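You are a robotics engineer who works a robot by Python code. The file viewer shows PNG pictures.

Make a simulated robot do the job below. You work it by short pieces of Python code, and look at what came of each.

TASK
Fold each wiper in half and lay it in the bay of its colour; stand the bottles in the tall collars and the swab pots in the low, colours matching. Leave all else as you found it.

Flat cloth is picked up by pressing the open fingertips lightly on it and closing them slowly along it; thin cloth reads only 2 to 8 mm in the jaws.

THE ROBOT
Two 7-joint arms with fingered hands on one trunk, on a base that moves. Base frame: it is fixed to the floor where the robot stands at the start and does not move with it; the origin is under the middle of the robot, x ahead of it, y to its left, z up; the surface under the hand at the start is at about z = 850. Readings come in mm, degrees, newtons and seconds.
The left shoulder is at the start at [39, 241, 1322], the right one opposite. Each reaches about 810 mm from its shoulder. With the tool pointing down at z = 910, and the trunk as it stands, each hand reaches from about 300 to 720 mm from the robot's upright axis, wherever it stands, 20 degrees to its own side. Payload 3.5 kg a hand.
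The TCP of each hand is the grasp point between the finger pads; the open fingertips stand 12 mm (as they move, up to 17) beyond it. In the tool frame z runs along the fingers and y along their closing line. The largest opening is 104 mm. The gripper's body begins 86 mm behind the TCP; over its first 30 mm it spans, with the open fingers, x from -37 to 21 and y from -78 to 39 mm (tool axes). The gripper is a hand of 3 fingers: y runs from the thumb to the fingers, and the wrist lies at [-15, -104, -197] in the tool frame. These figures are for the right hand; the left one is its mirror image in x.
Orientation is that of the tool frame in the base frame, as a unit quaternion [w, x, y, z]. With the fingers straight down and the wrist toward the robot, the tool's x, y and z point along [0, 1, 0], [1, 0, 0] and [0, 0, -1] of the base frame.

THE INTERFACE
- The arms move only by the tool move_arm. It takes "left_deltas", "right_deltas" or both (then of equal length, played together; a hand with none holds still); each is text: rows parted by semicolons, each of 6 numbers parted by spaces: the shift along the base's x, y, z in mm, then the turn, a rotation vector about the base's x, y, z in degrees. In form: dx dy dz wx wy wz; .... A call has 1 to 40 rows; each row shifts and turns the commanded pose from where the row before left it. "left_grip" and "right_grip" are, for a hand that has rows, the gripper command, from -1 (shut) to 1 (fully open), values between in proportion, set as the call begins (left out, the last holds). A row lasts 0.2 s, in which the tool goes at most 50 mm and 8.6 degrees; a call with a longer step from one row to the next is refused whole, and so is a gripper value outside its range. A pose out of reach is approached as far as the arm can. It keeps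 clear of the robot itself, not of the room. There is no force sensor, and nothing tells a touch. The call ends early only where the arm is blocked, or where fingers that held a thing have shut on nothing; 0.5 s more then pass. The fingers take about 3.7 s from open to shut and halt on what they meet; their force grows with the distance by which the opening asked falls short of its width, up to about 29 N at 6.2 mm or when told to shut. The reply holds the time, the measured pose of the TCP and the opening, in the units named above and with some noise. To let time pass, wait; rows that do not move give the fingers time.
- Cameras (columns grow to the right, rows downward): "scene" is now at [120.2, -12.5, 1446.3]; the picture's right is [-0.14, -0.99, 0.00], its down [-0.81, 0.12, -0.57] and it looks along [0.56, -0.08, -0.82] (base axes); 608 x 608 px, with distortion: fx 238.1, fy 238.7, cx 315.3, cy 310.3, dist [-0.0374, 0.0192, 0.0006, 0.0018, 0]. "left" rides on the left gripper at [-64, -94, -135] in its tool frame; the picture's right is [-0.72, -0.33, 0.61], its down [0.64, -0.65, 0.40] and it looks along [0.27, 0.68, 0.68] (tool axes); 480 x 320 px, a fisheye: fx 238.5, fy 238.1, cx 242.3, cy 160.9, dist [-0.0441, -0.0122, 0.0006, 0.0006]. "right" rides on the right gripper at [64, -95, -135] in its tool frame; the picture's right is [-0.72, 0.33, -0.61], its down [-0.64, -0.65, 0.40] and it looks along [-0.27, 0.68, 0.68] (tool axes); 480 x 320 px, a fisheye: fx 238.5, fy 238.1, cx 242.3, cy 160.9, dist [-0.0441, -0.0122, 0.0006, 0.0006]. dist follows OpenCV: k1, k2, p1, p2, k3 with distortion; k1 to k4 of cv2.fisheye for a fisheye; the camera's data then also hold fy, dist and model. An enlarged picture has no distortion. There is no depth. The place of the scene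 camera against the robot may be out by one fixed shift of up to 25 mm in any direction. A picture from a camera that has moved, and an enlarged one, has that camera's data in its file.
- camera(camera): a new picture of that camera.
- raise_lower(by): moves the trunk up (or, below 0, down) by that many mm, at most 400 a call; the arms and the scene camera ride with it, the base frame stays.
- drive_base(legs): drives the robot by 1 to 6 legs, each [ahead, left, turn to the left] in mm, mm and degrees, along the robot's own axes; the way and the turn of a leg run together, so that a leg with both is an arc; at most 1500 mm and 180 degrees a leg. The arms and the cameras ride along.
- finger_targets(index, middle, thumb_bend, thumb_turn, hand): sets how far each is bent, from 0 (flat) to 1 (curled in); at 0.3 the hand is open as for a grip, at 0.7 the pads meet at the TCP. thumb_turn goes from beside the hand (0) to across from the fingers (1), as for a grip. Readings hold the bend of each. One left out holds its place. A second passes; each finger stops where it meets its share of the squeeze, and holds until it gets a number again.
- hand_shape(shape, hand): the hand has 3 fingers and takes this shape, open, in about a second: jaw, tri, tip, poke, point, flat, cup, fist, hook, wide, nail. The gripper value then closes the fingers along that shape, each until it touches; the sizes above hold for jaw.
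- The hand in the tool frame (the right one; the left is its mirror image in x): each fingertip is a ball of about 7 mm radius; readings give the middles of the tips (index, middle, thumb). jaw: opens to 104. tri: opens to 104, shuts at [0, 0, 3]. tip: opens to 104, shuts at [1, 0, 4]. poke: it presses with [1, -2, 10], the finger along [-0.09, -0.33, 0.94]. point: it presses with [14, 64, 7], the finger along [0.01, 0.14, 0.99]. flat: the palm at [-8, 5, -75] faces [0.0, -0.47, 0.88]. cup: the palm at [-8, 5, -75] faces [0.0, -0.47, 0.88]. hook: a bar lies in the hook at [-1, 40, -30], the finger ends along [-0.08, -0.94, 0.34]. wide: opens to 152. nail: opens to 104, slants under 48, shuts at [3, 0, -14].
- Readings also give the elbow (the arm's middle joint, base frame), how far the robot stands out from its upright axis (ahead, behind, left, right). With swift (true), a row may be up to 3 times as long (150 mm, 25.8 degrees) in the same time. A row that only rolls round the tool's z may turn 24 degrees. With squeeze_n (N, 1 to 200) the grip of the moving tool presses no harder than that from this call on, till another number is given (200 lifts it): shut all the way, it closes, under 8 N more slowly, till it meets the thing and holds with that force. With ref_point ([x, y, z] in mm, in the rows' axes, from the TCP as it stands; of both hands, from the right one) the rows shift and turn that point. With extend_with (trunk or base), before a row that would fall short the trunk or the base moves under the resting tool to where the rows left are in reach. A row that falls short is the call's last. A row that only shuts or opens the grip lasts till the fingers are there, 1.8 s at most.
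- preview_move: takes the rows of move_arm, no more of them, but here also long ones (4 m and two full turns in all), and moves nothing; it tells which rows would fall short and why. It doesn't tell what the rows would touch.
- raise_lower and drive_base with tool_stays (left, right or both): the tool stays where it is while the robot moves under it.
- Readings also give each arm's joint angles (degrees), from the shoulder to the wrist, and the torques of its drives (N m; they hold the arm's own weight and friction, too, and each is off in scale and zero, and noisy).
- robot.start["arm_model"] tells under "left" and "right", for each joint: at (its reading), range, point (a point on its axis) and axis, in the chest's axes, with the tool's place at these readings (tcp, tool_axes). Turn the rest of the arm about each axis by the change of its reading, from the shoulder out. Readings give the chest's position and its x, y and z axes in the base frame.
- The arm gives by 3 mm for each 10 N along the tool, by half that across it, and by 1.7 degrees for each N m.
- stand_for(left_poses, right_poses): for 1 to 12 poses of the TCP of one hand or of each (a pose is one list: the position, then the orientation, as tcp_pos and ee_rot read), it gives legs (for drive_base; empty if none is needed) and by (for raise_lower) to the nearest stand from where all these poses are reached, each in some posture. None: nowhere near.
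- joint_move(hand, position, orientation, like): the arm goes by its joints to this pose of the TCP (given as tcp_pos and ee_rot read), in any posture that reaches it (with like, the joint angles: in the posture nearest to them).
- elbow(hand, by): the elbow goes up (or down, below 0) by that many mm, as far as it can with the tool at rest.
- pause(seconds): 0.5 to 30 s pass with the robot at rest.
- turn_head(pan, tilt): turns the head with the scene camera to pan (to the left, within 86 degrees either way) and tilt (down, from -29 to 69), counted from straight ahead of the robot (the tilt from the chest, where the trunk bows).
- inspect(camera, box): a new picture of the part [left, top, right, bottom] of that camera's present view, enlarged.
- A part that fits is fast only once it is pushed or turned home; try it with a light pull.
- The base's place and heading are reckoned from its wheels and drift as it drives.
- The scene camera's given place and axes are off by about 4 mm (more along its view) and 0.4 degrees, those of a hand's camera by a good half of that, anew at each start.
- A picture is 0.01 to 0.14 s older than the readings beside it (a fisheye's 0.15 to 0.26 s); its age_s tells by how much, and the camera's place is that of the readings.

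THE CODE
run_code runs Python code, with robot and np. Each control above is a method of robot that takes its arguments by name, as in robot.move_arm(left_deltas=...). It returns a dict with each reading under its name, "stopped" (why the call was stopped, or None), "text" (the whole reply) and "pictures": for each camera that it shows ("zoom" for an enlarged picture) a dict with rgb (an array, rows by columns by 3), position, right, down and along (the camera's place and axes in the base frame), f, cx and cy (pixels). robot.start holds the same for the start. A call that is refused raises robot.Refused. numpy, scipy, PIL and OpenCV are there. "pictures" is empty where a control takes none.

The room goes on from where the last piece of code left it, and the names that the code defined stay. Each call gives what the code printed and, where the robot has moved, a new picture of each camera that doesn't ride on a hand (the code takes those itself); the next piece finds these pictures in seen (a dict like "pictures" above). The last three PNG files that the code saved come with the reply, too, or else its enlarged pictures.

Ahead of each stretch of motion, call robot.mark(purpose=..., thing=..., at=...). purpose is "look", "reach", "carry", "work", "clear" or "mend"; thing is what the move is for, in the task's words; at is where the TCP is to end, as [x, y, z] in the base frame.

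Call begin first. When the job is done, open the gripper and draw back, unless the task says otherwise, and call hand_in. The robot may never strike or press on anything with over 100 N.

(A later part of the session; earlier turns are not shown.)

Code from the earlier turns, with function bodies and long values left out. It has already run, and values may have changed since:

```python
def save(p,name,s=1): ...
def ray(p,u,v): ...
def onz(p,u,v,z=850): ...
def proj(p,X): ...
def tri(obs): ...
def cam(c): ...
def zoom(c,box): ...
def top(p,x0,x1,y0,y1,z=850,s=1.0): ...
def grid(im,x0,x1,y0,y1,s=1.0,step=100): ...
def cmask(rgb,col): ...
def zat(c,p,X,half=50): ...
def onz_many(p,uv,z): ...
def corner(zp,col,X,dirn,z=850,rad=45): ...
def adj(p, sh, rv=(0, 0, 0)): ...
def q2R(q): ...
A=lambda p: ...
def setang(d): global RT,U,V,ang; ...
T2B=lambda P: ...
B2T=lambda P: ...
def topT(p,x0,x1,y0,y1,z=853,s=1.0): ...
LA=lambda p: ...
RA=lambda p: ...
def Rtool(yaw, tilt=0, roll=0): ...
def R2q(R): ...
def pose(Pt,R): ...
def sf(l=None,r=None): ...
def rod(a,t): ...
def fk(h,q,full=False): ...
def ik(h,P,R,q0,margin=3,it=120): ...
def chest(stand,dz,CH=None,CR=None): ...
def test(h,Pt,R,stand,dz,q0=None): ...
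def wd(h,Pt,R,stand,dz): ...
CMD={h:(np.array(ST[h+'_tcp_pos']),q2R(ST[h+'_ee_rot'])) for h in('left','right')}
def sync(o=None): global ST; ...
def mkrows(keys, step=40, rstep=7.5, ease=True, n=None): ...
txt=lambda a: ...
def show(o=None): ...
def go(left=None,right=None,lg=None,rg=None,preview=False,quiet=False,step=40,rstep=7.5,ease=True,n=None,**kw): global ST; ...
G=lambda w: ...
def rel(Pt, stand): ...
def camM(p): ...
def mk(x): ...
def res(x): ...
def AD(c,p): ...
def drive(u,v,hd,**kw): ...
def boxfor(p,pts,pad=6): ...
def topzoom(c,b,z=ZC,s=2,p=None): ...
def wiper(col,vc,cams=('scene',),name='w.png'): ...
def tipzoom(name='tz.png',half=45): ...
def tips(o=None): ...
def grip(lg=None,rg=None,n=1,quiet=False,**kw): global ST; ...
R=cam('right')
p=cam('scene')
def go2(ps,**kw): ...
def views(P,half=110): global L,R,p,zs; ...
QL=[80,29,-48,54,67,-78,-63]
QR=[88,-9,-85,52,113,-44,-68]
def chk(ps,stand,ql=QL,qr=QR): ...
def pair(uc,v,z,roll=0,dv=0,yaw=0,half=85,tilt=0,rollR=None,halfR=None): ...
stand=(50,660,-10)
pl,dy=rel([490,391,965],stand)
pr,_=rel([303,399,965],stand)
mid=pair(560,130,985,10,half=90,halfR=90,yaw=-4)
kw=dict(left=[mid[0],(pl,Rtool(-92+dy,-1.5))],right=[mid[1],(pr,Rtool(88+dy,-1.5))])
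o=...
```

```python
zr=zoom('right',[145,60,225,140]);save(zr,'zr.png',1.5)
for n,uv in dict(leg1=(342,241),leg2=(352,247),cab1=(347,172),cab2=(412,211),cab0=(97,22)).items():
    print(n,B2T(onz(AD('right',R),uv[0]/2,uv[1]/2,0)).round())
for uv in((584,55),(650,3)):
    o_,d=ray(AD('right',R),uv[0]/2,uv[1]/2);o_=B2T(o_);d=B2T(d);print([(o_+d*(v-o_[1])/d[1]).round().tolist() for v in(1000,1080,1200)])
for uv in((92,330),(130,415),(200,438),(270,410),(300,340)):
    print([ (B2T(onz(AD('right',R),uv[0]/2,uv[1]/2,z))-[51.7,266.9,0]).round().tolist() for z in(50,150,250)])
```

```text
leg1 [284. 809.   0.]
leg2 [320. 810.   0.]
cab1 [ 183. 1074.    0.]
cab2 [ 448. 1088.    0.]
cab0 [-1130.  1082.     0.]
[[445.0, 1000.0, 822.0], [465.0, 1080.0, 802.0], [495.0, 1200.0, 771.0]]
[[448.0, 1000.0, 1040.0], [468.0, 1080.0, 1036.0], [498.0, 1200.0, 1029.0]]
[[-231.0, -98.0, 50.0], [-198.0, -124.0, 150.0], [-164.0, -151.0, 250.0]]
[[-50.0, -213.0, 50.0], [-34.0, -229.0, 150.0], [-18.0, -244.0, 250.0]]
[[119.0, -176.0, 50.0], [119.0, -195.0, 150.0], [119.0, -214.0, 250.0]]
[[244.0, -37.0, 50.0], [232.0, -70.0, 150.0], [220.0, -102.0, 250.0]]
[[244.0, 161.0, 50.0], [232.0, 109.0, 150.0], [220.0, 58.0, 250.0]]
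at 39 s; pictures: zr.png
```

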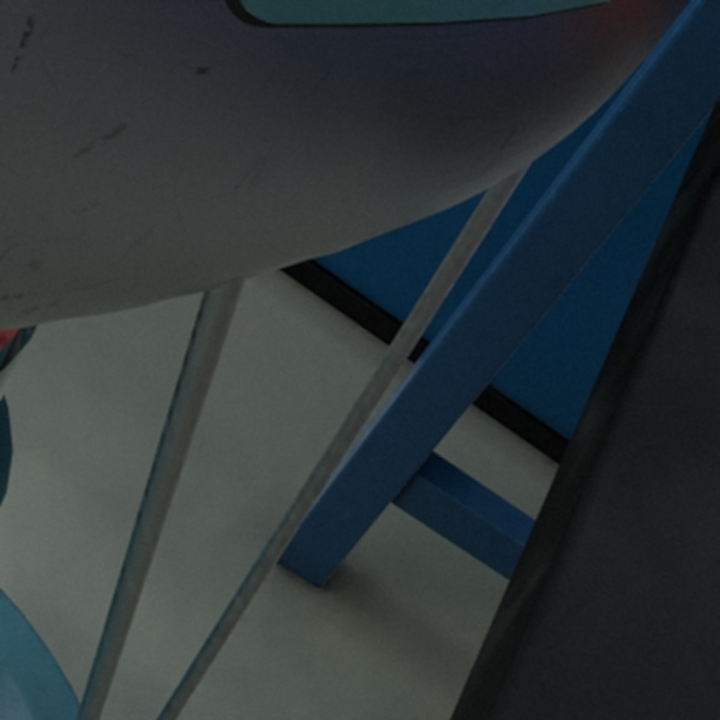

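```python
o=drive(48,660,-10)
wiper('r',395,('scene','left','right'))
b=(530,900,480,880);im,zp=topzoom('scene',b,z=883);save(grid(im,*b,s=2,step=50),'tray.png')
```

```text
t 41.8 stopped None base [-144.8, 650.0, 6.9] chest [-90.9, 660.0, 1183.1] out [530.0, 240.0, 300.0, 600.0]
  left T [493.5 396.7 964.8] err [0. 0. 0.] rerr 0.0 open 49.6 bend [0.51, 0.51, 0.51, 1.0] q [86.6, -10.6, -74.7, 61.7, 79.5, -65.2, -14.0] elb [ 434.  760. 1128.]
     tips [[-6.1, 32.0, 4.3], [11.2, 32.2, 3.9], [-0.3, -32.8, 3.2]] tq [13.56, -0.66, 5.45, 2.66, 0.09, 0.46, -0.02]
  right T [306.1 405.  965.2] err [0. 0. 0.] rerr 0.0 open 49.6 bend [0.51, 0.51, 0.51, 1.0] q [103.9, 80.0, -99.6, 138.3, 112.8, -59.9, -47.4] elb [ 110.  116. 1183.]
     tips [[6.0, 33.1, 4.1], [-10.5, 32.2, 3.4], [-0.3, -33.3, 3.0]] tq [5.74, -0.77, 5.77, 0.2, 0.43, 0.34, 0.04]
stand [ 49.8 664.1   0. ] -9.95
scene FL FR NR NL [[526.5, 519.0], [521.5, 276.5], [293.5, 318.5], [279.5, 528.5]]
    [(285, 336.0, 528.0), (310, 314.5, 525.5), (350, 327.5, 525.0), (395, 293.5, 523.0), (440, 282.0, 519.5), (480, 273.0, 517.0), (510, 274.0, 518.0)]
left FL FR NR NL [[528.5, 503.0], [512.0, 272.5], [274.5, 280.0], [285.5, 488.5]]
    [(285, 280.0, 488.5), (310, 279.5, 508.0), (350, 275.0, 524.0), (395, 268.5, 523.0), (440, 267.5, 518.5), (480, 270.0, 516.5), (510, 271.5, 516.0)]
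right FL FR NR NL [[525.5, 499.5], [530.5, 364.5], [271.0, 279.0], [278.0, 528.0]]
    [(285, 279.0, 527.5), (310, 286.0, 525.5), (350, 307.0, 514.5), (395, 325.5, 522.5), (440, 340.5, 425.0), (480, 352.0, 458.5), (510, 359.0, 488.5)]
at 42 s; pictures: scene, w.png, tray.png
```

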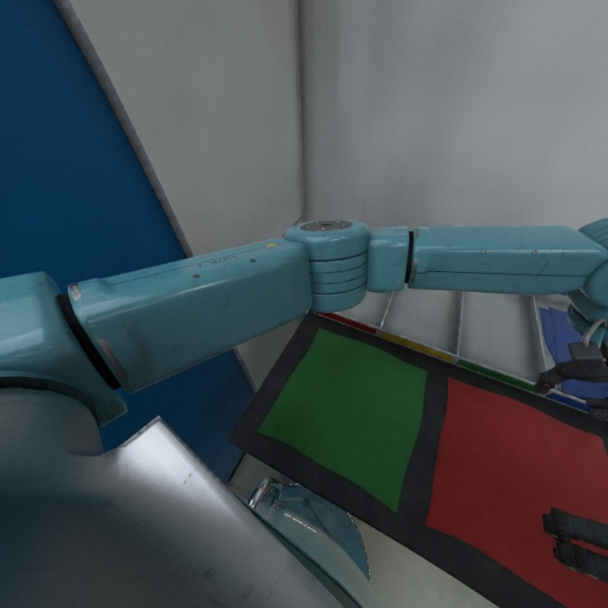

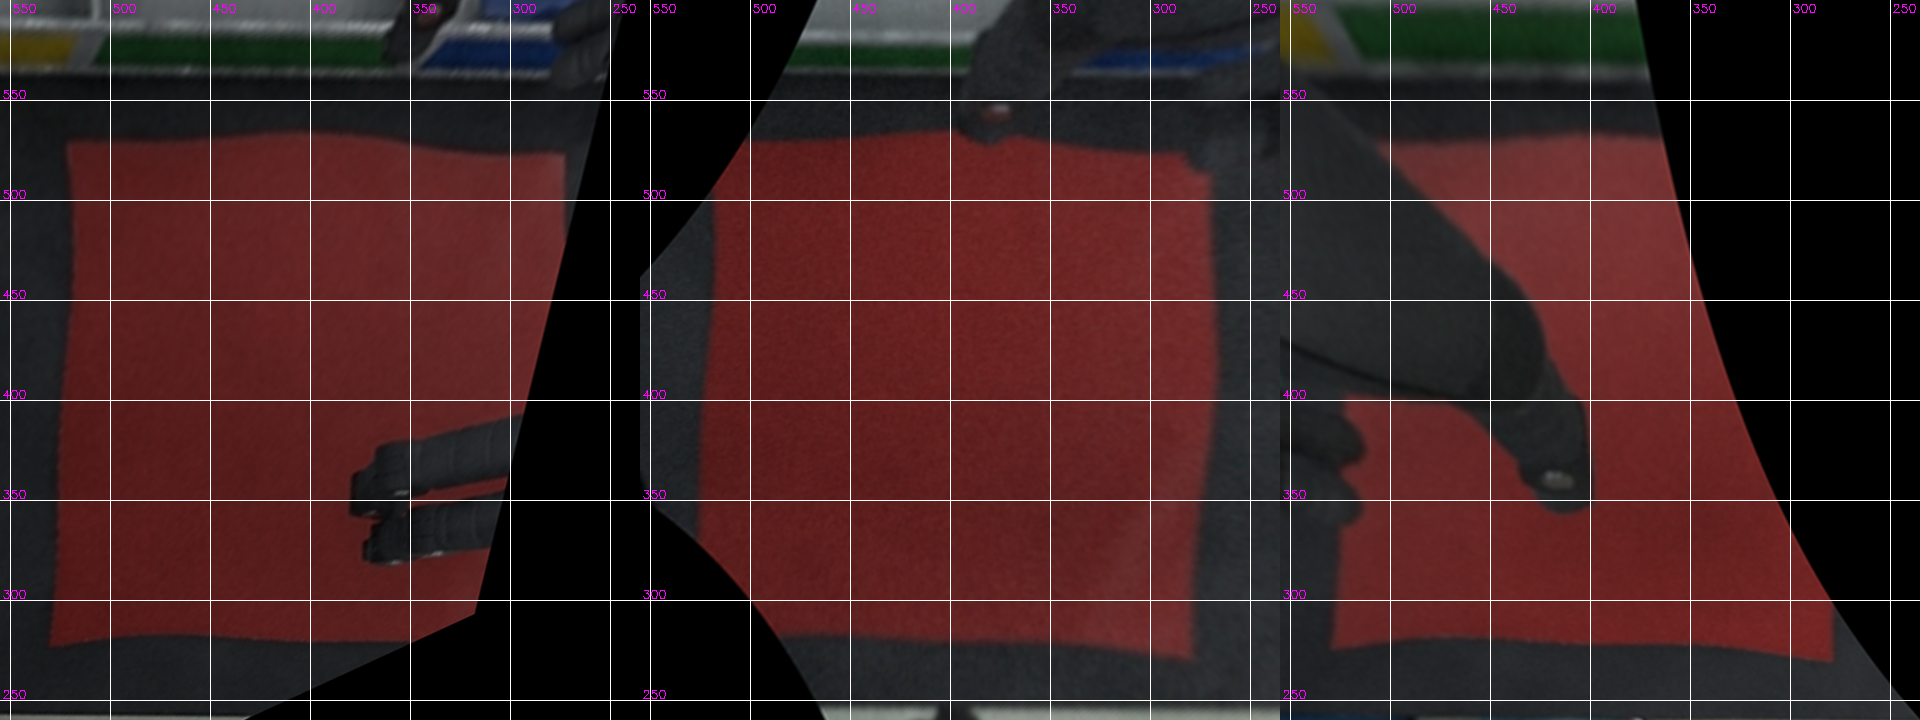

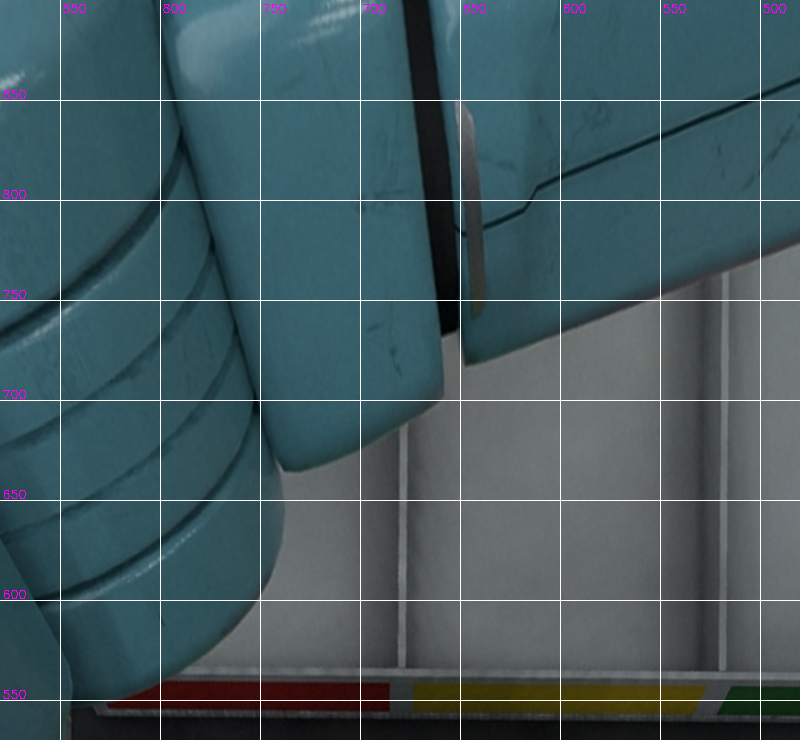

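```python
o=robot.turn_head(pan=0,tilt=52);sync(o)
RL=Rtool(-92.5,-1.5);RR=Rtool(87.5,-1.5)
PL=[497,394];PR=[307,402.7]
o=go(left=[(PL+[890],RL),(PL+[868],RL)],right=[(PR+[890],RR),(PR+[868],RR)],step=30,quiet=True)
o=go(left=[(PL+[858],RL)],right=[(PR+[858],RR)],n=2);tips()
robot.mark(purpose='work',thing='red wiper',at=list(map(float,T2B(PL+[858]))))
o=grip(G(24),G(24),n=1);tips()
wiper('r',395,('scene',))
```

```text
t 45.6 stopped None base [-144.9, 650.4, 6.9] chest [-92.2, 660.5, 1182.8] out [540.0, 240.0, 300.0, 590.0]
  left T [496.3 393.  862.7] err [-0.7 -1.   4.7] rerr 0.6 open 49.2 bend [0.52, 0.52, 0.51, 1.0] q [80.1, -12.2, -85.6, 53.2, 83.4, -51.8, -22.1] elb [ 420.  753. 1091.]
     tips [[-6.6, 31.0, 4.0], [11.0, 30.6, 3.4], [-0.3, -32.8, 3.2]] tq [9.26, -0.95, 2.84, 1.76, -0.25, -0.34, -0.05]
  right T [306.7 404.4 862.3] err [-0.3  1.7  4.3] rerr 0.5 open 49.2 bend [0.52, 0.52, 0.51, 1.0] q [90.5, 75.9, -109.0, 132.3, 99.4, -46.0, -53.4] elb [ 129.  120. 1157.]
     tips [[5.9, 31.3, 4.6], [-11.4, 30.9, 2.2], [-0.3, -33.3, 3.0]] tq [3.75, 0.66, 3.37, -0.06, -0.62, 0.0, -0.16]
left [[488.3, 362.4, 858.1], [505.9, 362.0, 858.8], [497.5, 425.8, 860.1]] rot err tool [-0.49  0.24  0.1 ]
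right [[302.2, 435.8, 857.1], [319.5, 434.7, 859.6], [305.5, 371.0, 859.9]] rot err tool [-0.43 -0.21  0.1 ]
t 47.3 stopped None base [-144.9, 650.4, 6.9] chest [-92.0, 660.9, 1182.7] out [540.0, 240.0, 300.0, 590.0]
  left T [496.1 393.  862.7] err [-0.9 -1.   4.7] rerr 0.5 open 21.1 bend [0.61, 0.62, 0.63, 1.0] q [80.1, -12.3, -85.5, 53.0, 83.5, -51.9, -22.1] elb [ 420.  753. 1091.]
     tips [[-6.0, 18.1, 4.2], [11.0, 16.8, 3.9], [0.4, -19.5, 3.1]] tq [10.41, -0.21, 2.52, 1.24, -0.36, -0.57, -0.08]
  right T [307.5 405.5 862.7] err [0.5 2.8 4.7] rerr 0.6 open 25.5 bend [0.62, 0.6, 0.6, 1.0] q [90.5, 75.8, -108.9, 132.5, 99.0, -45.9, -53.0] elb [ 129.  120. 1157.]
     tips [[5.9, 17.2, 4.5], [-11.2, 20.9, 3.6], [-0.9, -20.9, 2.6]] tq [4.43, 2.03, 2.69, -0.18, -0.61, -0.95, -0.02]
left [[489.3, 375.2, 858.2], [506.3, 375.8, 858.5], [497.4, 412.5, 860.0]] rot err tool [-0.46  0.02  0.1 ]
right [[302.4, 422.8, 857.8], [319.7, 425.8, 858.8], [307.5, 384.5, 860.6]] rot err tool [-0.28 -0.54 -0.01]
scene FL FR NR NL [[525.5, 522.5], [528.0, 286.5], [277.0, 282.0], [276.5, 520.5]]
    [(285, 282.5, 520.0), (310, 456.5, 519.0), (350, 417.0, 520.0), (395, 275.5, 520.5), (440, 275.5, 518.0), (480, 280.0, 517.5), (510, 282.5, 520.5)]
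at 47 s; pictures: scene, w.png
```

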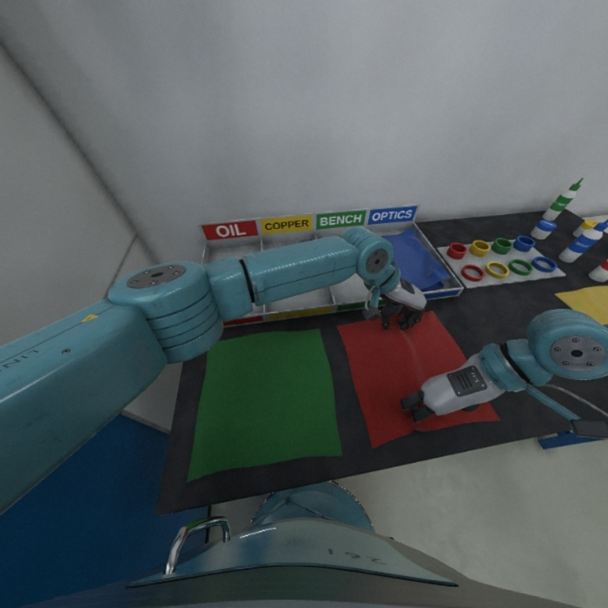

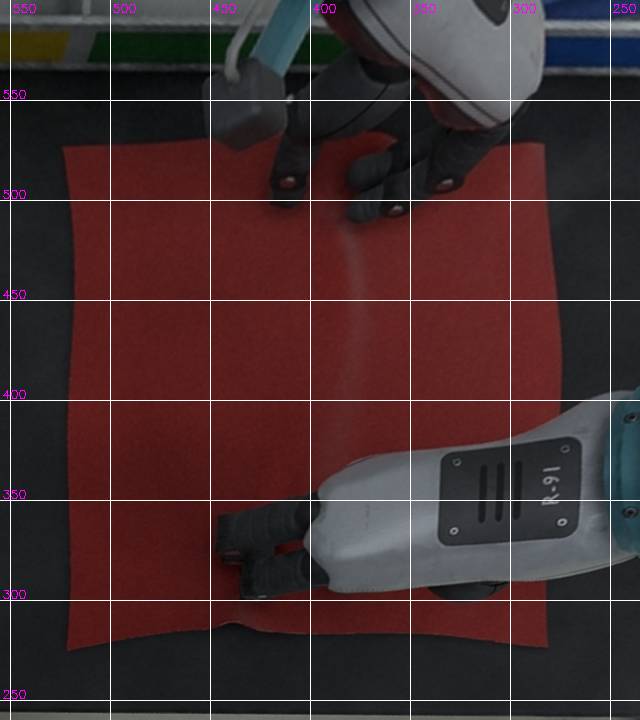

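```python
sync()
RL=Rtool(-92.5,3.5);RR=Rtool(87.5,3.5)
CMD['left']=(T2B(PL+[858]),Rtool(-92.5,-1.5));CMD['right']=(T2B(PR+[858]),Rtool(87.5,-1.5))
o=go(left=[(PL+[858],RL)],right=[(PR+[858],RR)],n=2,quiet=True);tips()
o=grip(-1,-1,n=2,squeeze_n=14);tips()
wiper('r',395,('scene',));tipzoom(half=60)
```

```text
left [[489.3, 374.7, 859.3], [506.2, 373.1, 860.3], [497.8, 412.9, 859.3]] rot err tool [0.24 0.16 0.11]
right [[302.1, 425.1, 861.0], [318.9, 421.1, 860.0], [307.1, 384.5, 859.7]] rot err tool [ 0.39 -0.04 -0.02]
t 50.5 stopped None base [-144.9, 650.3, 6.9] chest [-92.2, 660.3, 1182.6] out [540.0, 240.0, 300.0, 600.0]
  left T [496.7 394.9 862. ] err [-0.3  0.9  4. ] rerr 0.3 open 0.0 bend [0.71, 0.73, 0.67, 1.0] q [78.2, -8.5, -84.5, 58.0, 82.6, -48.3, -22.2] elb [ 426.  772. 1080.]
     tips [[-5.9, -0.8, 3.4], [11.1, -2.2, 0.9], [1.3, -9.0, 1.9]] tq [10.31, -2.26, 4.19, 2.47, -0.1, 0.85, -0.11]
  right T [306.8 401.5 862.6] err [-0.2 -1.2  4.6] rerr 0.6 open 0.0 bend [0.72, 0.73, 0.65, 1.0] q [88.7, 77.9, -108.1, 130.2, 106.7, -44.7, -62.2] elb [ 117.  118. 1155.]
     tips [[3.3, -4.3, 2.1], [-9.3, -3.8, 2.0], [-1.0, -13.4, 1.9]] tq [4.42, -0.25, 3.64, 1.79, 0.21, 0.83, -0.1]
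left [[490.8, 395.8, 858.6], [507.9, 396.5, 861.0], [498.4, 403.7, 859.6]] rot err tool [0.26 0.05 0.1 ]
right [[303.3, 397.5, 860.3], [315.9, 397.4, 860.4], [307.2, 388.2, 860.0]] rot err tool [ 0.53 -0.26  0.09]
scene FL FR NR NL [[527.0, 520.5], [527.0, 284.5], [277.0, 284.5], [276.5, 522.5]]
    [(285, 285.0, 522.0), (310, 422.0, 520.5), (350, 398.0, 521.0), (395, 276.0, 521.0), (440, 276.0, 518.0), (480, 280.0, 517.0), (510, 282.5, 519.0)]
at 50 s; pictures: scene, w.png, tz.png
```

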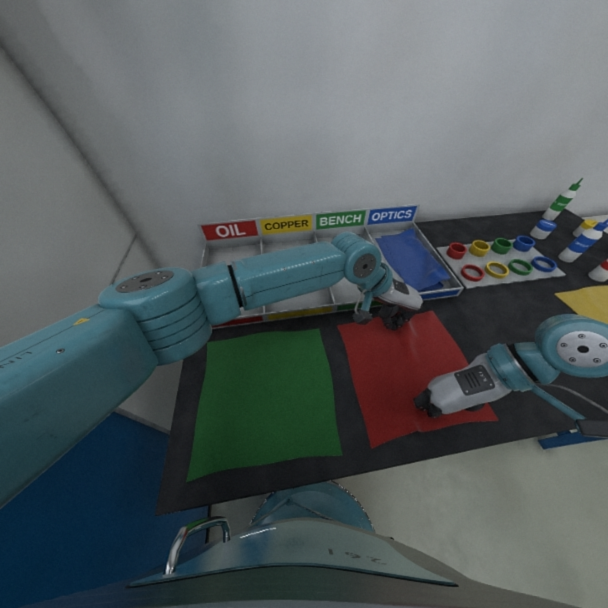

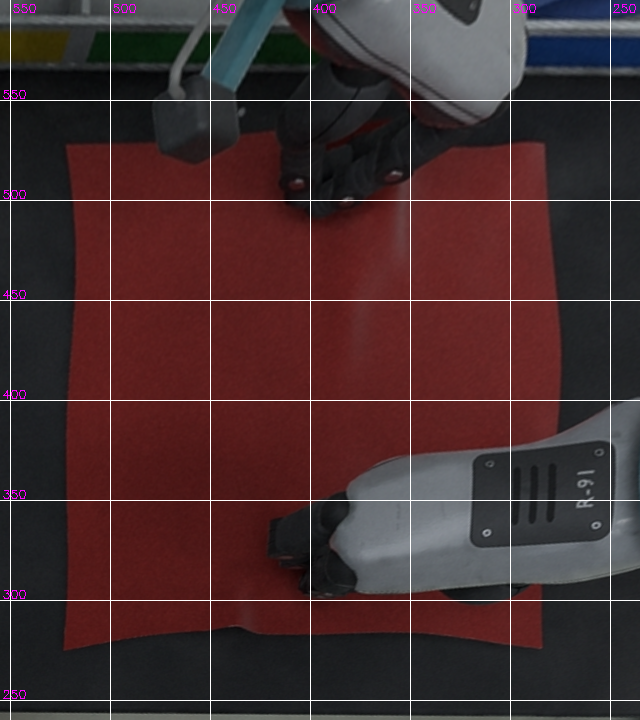

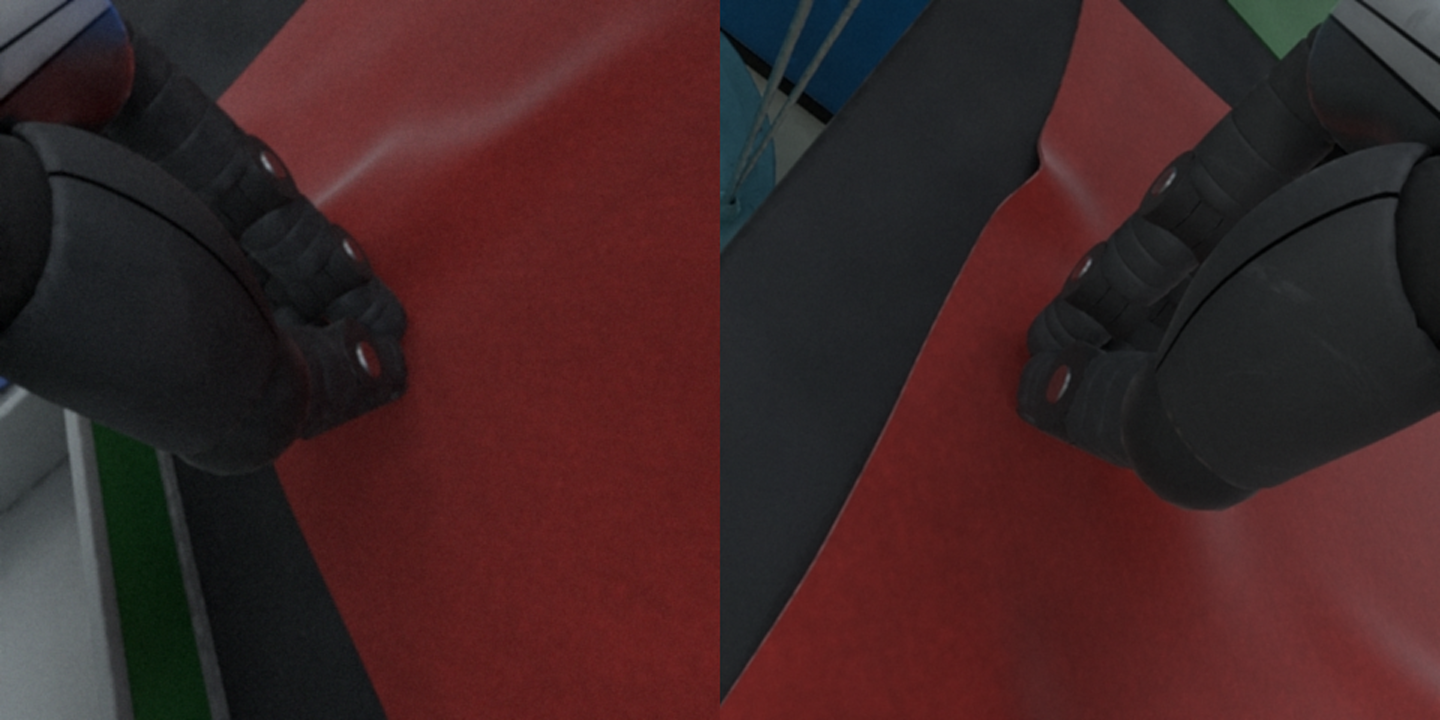

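```python
robot.mark(purpose='mend',thing='red wiper',at=list(map(float,T2B([497,397,859.5]))))
RL=Rtool(-92.5,0.6);RR=Rtool(87.5,0.6)
o=go(left=[(PL+[872],RL)],right=[(PR+[872],RR)],n=2,quiet=True)
o=grip(G(58),G(58),n=2,squeeze_n=200);tips()
wiper('r',395,('scene',));tipzoom(half=75)
```

```text
t 51.5 stopped stopped in row 2 (right hand): the held thing left the tool; the commanded pose is now the measured one base [-144.9, 650.4, 6.9] chest [-90.9, 660.1, 1182.5] out [540.0, 240.0, 300.0, 600.0]
  left T [496.8 394.1 872.5] err [-0.2  0.1  0.5] rerr 0.2 open 0.0 bend [0.71, 0.72, 0.69, 1.0] q [80.3, -10.0, -84.6, 57.1, 82.6, -51.3, -20.5] elb [ 426.  764. 1091.]
     tips [[-6.5, -1.1, 2.2], [10.2, 1.1, 1.6], [0.8, -5.7, 2.4]] tq [13.42, -2.24, 5.6, 2.41, 0.15, 0.39, 0.06]
  right T [306.8 402.4 872.3] err [-0.2 -0.3  0.3] rerr 0.1 open 0.0 bend [0.72, 0.73, 0.66, 1.0] q [90.5, 77.6, -107.2, 132.5, 103.2, -47.0, -56.2] elb [ 120.  118. 1158.]
     tips [[5.4, -3.7, 2.4], [-10.7, -1.2, 2.0], [-0.9, -9.5, 2.6]] tq [6.2, 1.61, 5.55, 1.27, 0.56, 0.32, -0.05]
t 53.0 stopped None base [-144.9, 650.4, 6.9] chest [-90.9, 660.1, 1182.5] out [540.0, 240.0, 300.0, 600.0]
  left T [496.8 394.1 872.7] err [0.  0.  0.2] rerr 0.0 open 57.7 bend [0.47, 0.48, 0.48, 1.0] q [80.3, -10.0, -84.6, 57.1, 82.6, -51.3, -20.5] elb [ 426.  764. 1091.]
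     tips [[-5.6, 35.6, 3.7], [11.1, 35.9, 4.5], [0.2, -36.9, 2.8]] tq [13.1, -1.91, 5.73, 2.59, 0.09, 0.41, 0.03]
  right T [306.8 402.4 872.5] err [0.  0.  0.2] rerr 0.0 open 58.1 bend [0.47, 0.48, 0.47, 1.0] q [90.5, 77.6, -107.2, 132.5, 103.3, -47.0, -56.2] elb [ 120.  118. 1159.]
     tips [[5.7, 35.8, 4.3], [-11.4, 35.8, 4.5], [-0.5, -37.8, 2.5]] tq [6.15, 0.63, 5.58, 1.7, 0.48, 0.3, 0.01]
left [[489.6, 358.8, 869.4], [506.2, 357.7, 868.7], [498.7, 430.9, 869.4]] rot err tool [0. 0. 0.]
right [[302.8, 438.5, 868.6], [319.8, 437.7, 868.4], [305.6, 364.7, 869.6]] rot err tool [0. 0. 0.]
scene FL FR NR NL [[527.0, 519.5], [528.0, 285.5], [277.0, 284.0], [277.0, 522.5]]
    [(285, 284.5, 522.0), (310, 452.5, 520.5), (350, 428.5, 521.0), (395, 276.0, 521.0), (440, 275.5, 517.5), (480, 280.0, 516.5), (510, 282.5, 518.5)]
at 53 s; pictures: scene, w.png, tz.png
```

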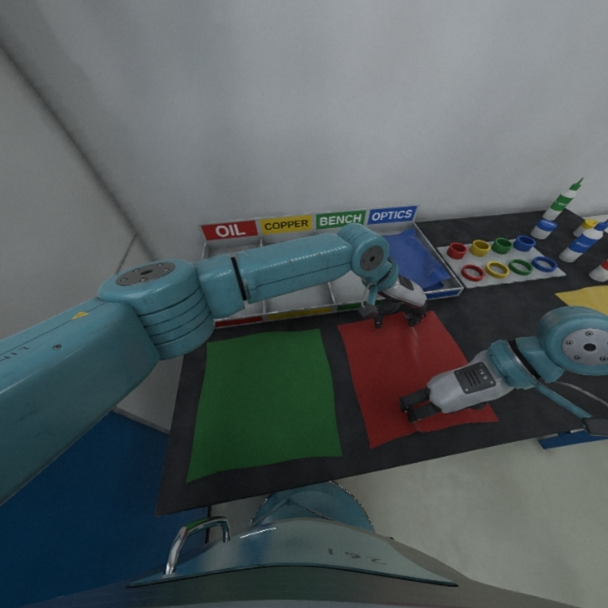

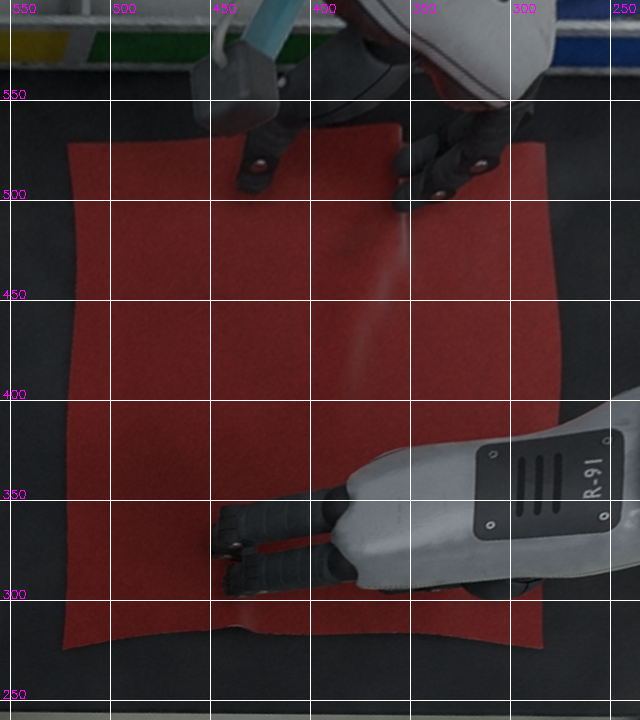

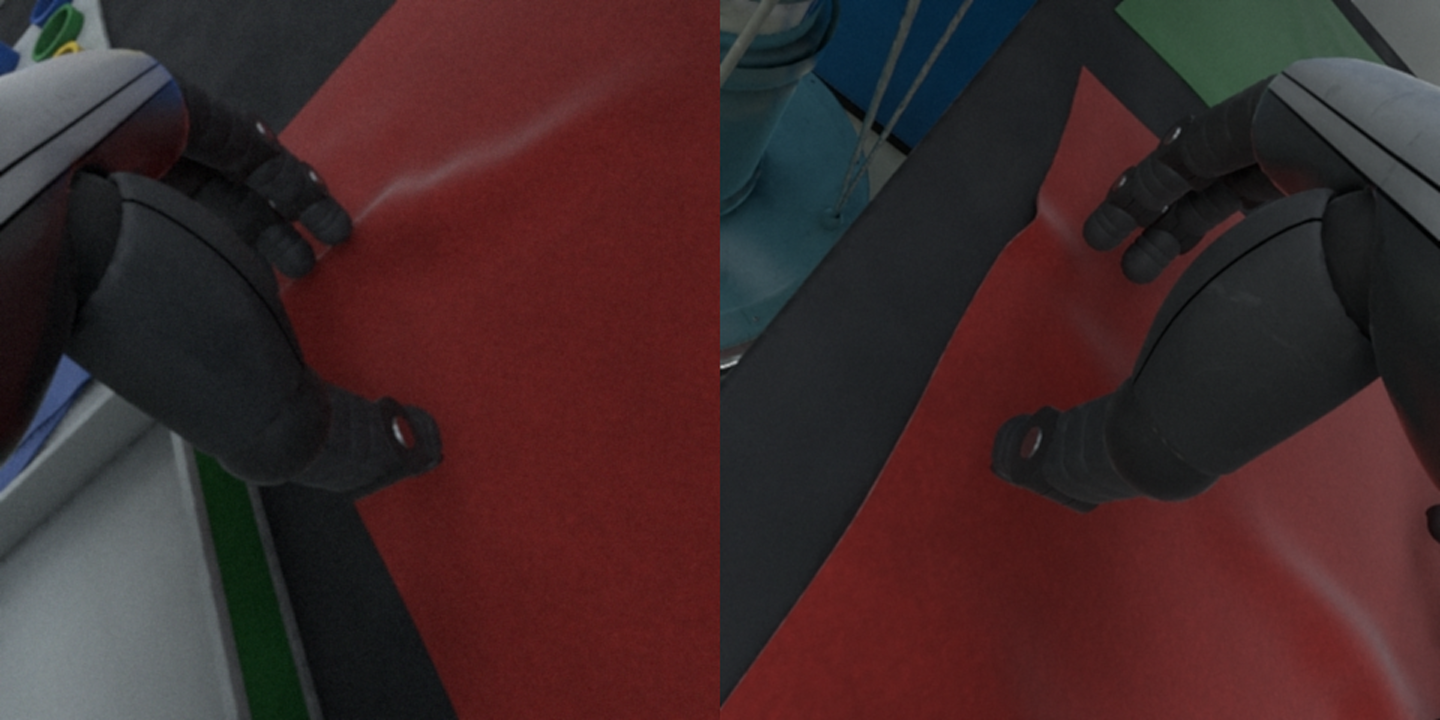

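```python
PL=[497,394];PR=[307,403]
o=go(left=[(PL+[870],RL)],right=[(PR+[870],RR)],n=3,lg=G(68),rg=G(68),quiet=True)
o=go(left=[(PL+[860],RL)],right=[(PR+[860],RR)],n=3);tips()
robot.mark(purpose='work',thing='red wiper',at=list(map(float,T2B(PL+[860]))))
o=grip(-1,-1,n=2);tips()
wiper('r',395,('scene',));tipzoom(half=75)
```

```text
t 54.8 stopped None base [-144.9, 650.4, 6.9] chest [-91.4, 660.3, 1182.7] out [540.0, 240.0, 300.0, 600.0]
  left T [496.9 394.3 862.4] err [-0.1  0.3  2.4] rerr 0.3 open 68.1 bend [0.44, 0.44, 0.44, 0.99] q [79.1, -10.3, -84.7, 55.9, 82.4, -50.5, -21.8] elb [ 423.  763. 1086.]
     tips [[-5.6, 41.0, 4.4], [11.1, 40.7, 3.8], [0.5, -42.7, 3.0]] tq [11.01, -2.04, 4.67, 1.78, -0.04, 0.12, -0.07]
  right T [307.1 403.3 862.5] err [0.1 0.3 2.5] rerr 0.2 open 68.8 bend [0.44, 0.44, 0.44, 0.99] q [89.0, 76.7, -107.8, 131.5, 102.2, -45.6, -56.6] elb [ 124.  119. 1155.]
     tips [[5.8, 41.2, 4.0], [-10.8, 40.9, 3.6], [0.0, -42.1, 3.0]] tq [4.73, 0.54, 4.32, 0.89, 0.09, 0.22, 0.01]
left [[489.6, 353.5, 858.6], [506.3, 353.1, 859.2], [499.3, 436.9, 858.8]] rot err tool [-0.24  0.24 -0.01]
right [[303.2, 444.8, 858.8], [319.7, 443.7, 859.2], [305.2, 361.3, 859.2]] rot err tool [ 0.15 -0.06  0.1 ]
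t 58.7 stopped None base [-144.9, 650.4, 6.9] chest [-91.2, 660.4, 1182.6] out [540.0, 240.0, 300.0, 600.0]
  left T [496.9 394.3 861.8] err [-0.1  0.3  1.8] rerr 0.3 open 4.1 bend [0.71, 0.73, 0.67, 1.0] q [79.0, -10.3, -84.7, 55.8, 82.3, -50.5, -21.8] elb [ 423.  763. 1085.]
     tips [[-4.5, 4.2, 2.0], [8.8, -1.9, 0.9], [-1.0, -3.5, -0.5]] tq [12.2, -2.01, 4.83, 2.19, -0.05, 0.0, -0.02]
  right T [307.5 403.4 862.4] err [0.5 0.4 2.4] rerr 0.1 open 0.0 bend [0.72, 0.74, 0.63, 1.0] q [89.0, 76.8, -107.7, 131.5, 102.2, -45.6, -56.7] elb [ 124.  119. 1155.]
     tips [[6.5, -4.1, 2.1], [-10.9, -6.0, -0.1], [-0.3, -16.2, 2.2]] tq [4.75, 1.39, 3.6, 1.0, 0.0, -0.29, -0.03]
left [[492.3, 390.3, 859.8], [505.8, 395.8, 860.9], [496.1, 397.8, 862.2]] rot err tool [-0.24  0.24 -0.01]
right [[300.9, 399.6, 860.3], [318.1, 396.9, 862.5], [307.1, 387.2, 860.0]] rot err tool [ 0.03 -0.07  0.1 ]
scene FL FR NR NL [[525.0, 491.0], [528.0, 307.5], [277.5, 307.0], [275.5, 495.5]]
    [(285, 307.5, 495.0), (310, 426.0, 495.0), (350, 420.0, 496.5), (395, 295.0, 497.5), (440, 294.5, 494.0), (480, 299.5, 491.5), (510, 302.5, 491.5)]
at 59 s; pictures: scene, w.png, tz.png
```

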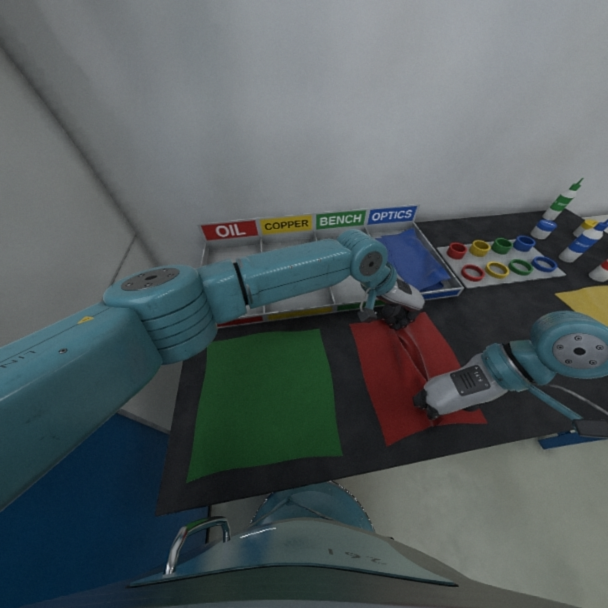

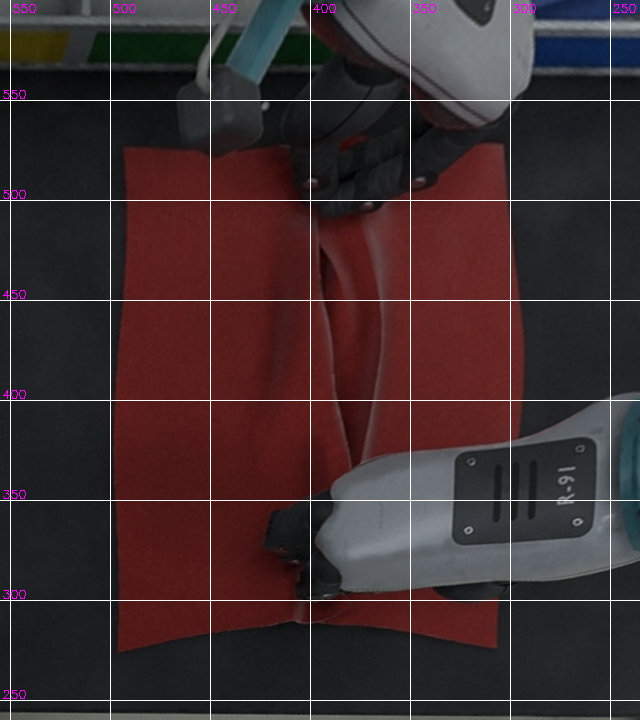

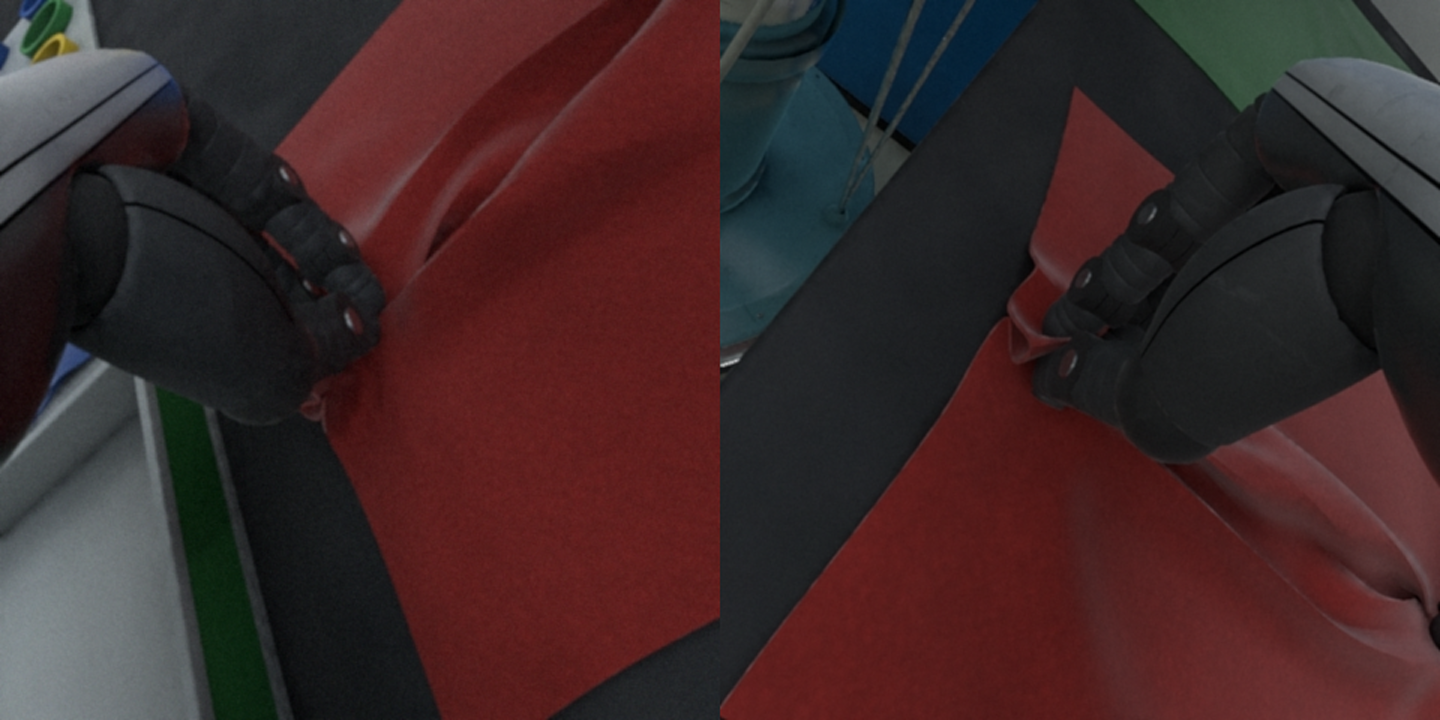

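```python
robot.mark(purpose='work',thing='red wiper',at=list(map(float,T2B([497,396,990]))))
o=go(left=[(PL+[880],RL),([498,396,990],RL)],right=[(PR+[880],RR),([308,401,990],RR)],step=14)
views([400,400,920],110)
```

```text
t 61.9 stopped None base [-144.9, 650.4, 6.9] chest [-91.1, 660.0, 1182.9] out [540.0, 240.0, 300.0, 600.0]
  left T [497.9 395.9 990.8] err [-0.1 -0.1  0.8] rerr 0.3 open 0.0 bend [0.68, 0.71, 0.68, 1.0] q [96.0, -7.9, -84.7, 62.9, 93.9, -57.0, -14.4] elb [ 444.  772. 1170.]
     tips [[-7.8, 4.1, 4.7], [12.3, 2.9, 4.1], [0.6, -9.3, 3.1]] tq [13.29, 0.65, 6.48, 0.72, 0.03, 0.43, -0.05]
  right T [307.5 400.7 990.1] err [-0.5 -0.3  0.1] rerr 0.1 open 0.0 bend [0.72, 0.74, 0.64, 1.0] q [102.8, 81.7, -93.1, 137.1, 118.5, -63.4, -48.4] elb [ 102.  115. 1184.]
     tips [[6.6, -2.9, 1.3], [-10.9, -6.0, -0.1], [-0.6, -13.9, 2.9]] tq [6.39, -1.4, 6.0, -0.33, 0.58, 0.27, 0.05]
at 62 s; pictures: scene, LR.png, sz.png
```

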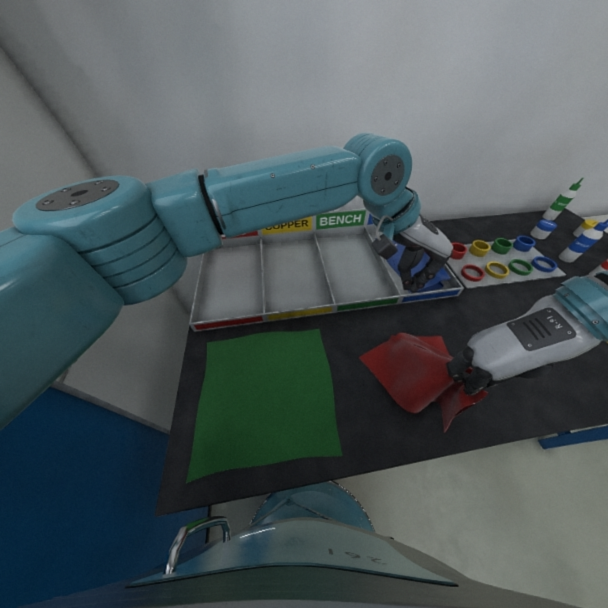

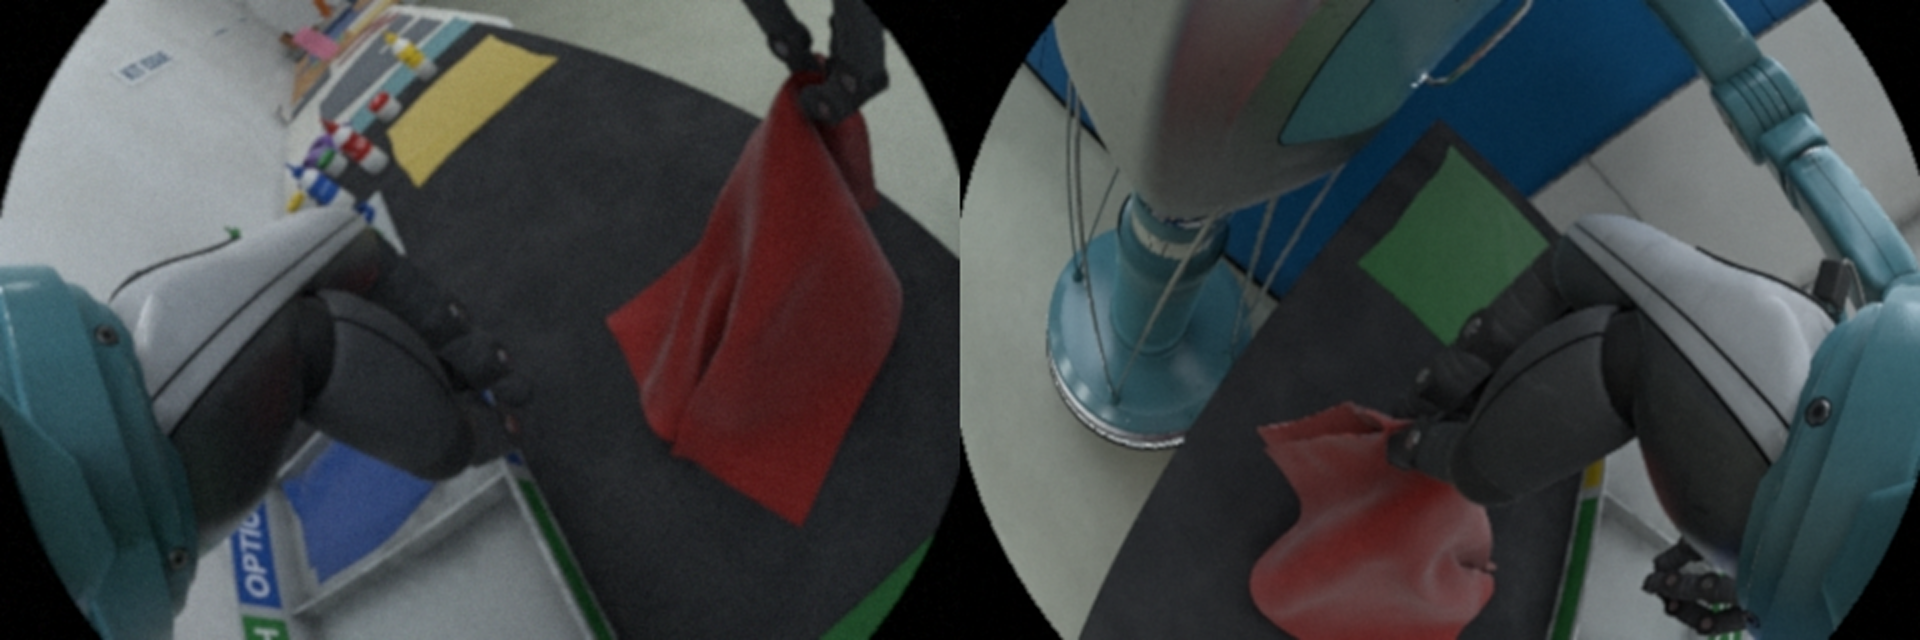

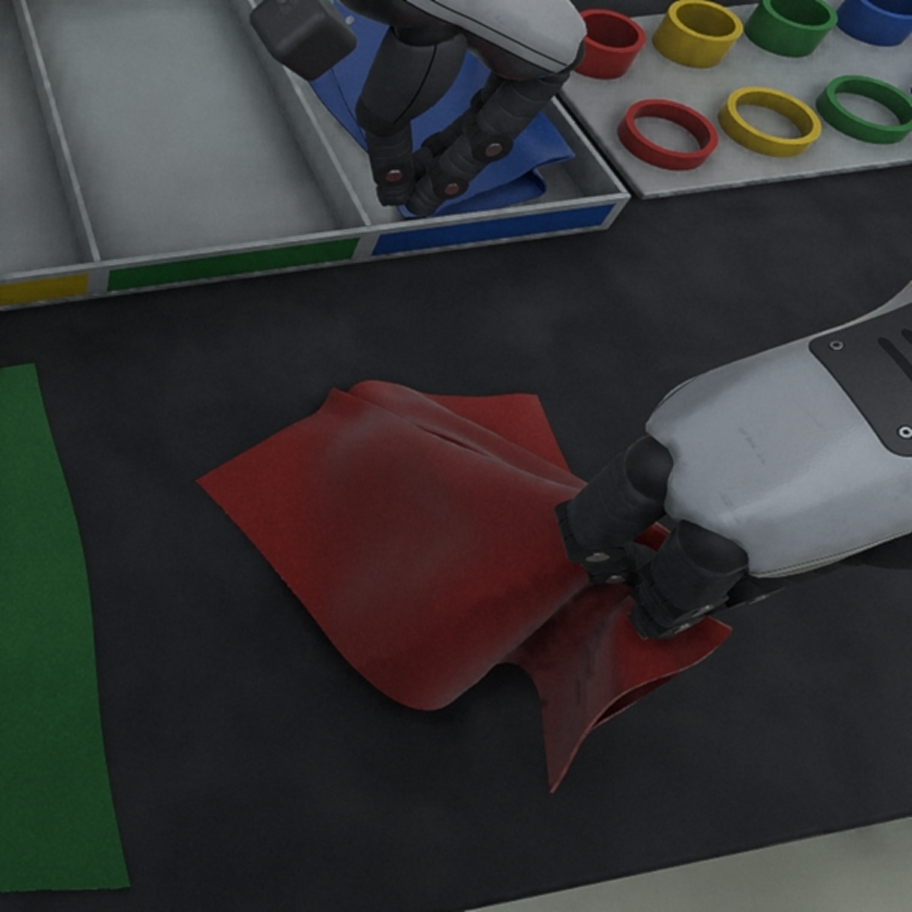

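```python
zs=zat('scene',AD('scene',p),T2B([420,400,880]),60);save(zs,'sz.png',1.5)
zl=zoom('left',[280,90,460,270]);save(zl,'zl.png',2)
zr=zoom('right',[120,160,280,320]);save(zr,'zr.png',2)
```

```text
at 62 s; pictures: sz.png, zl.png, zr.png
```

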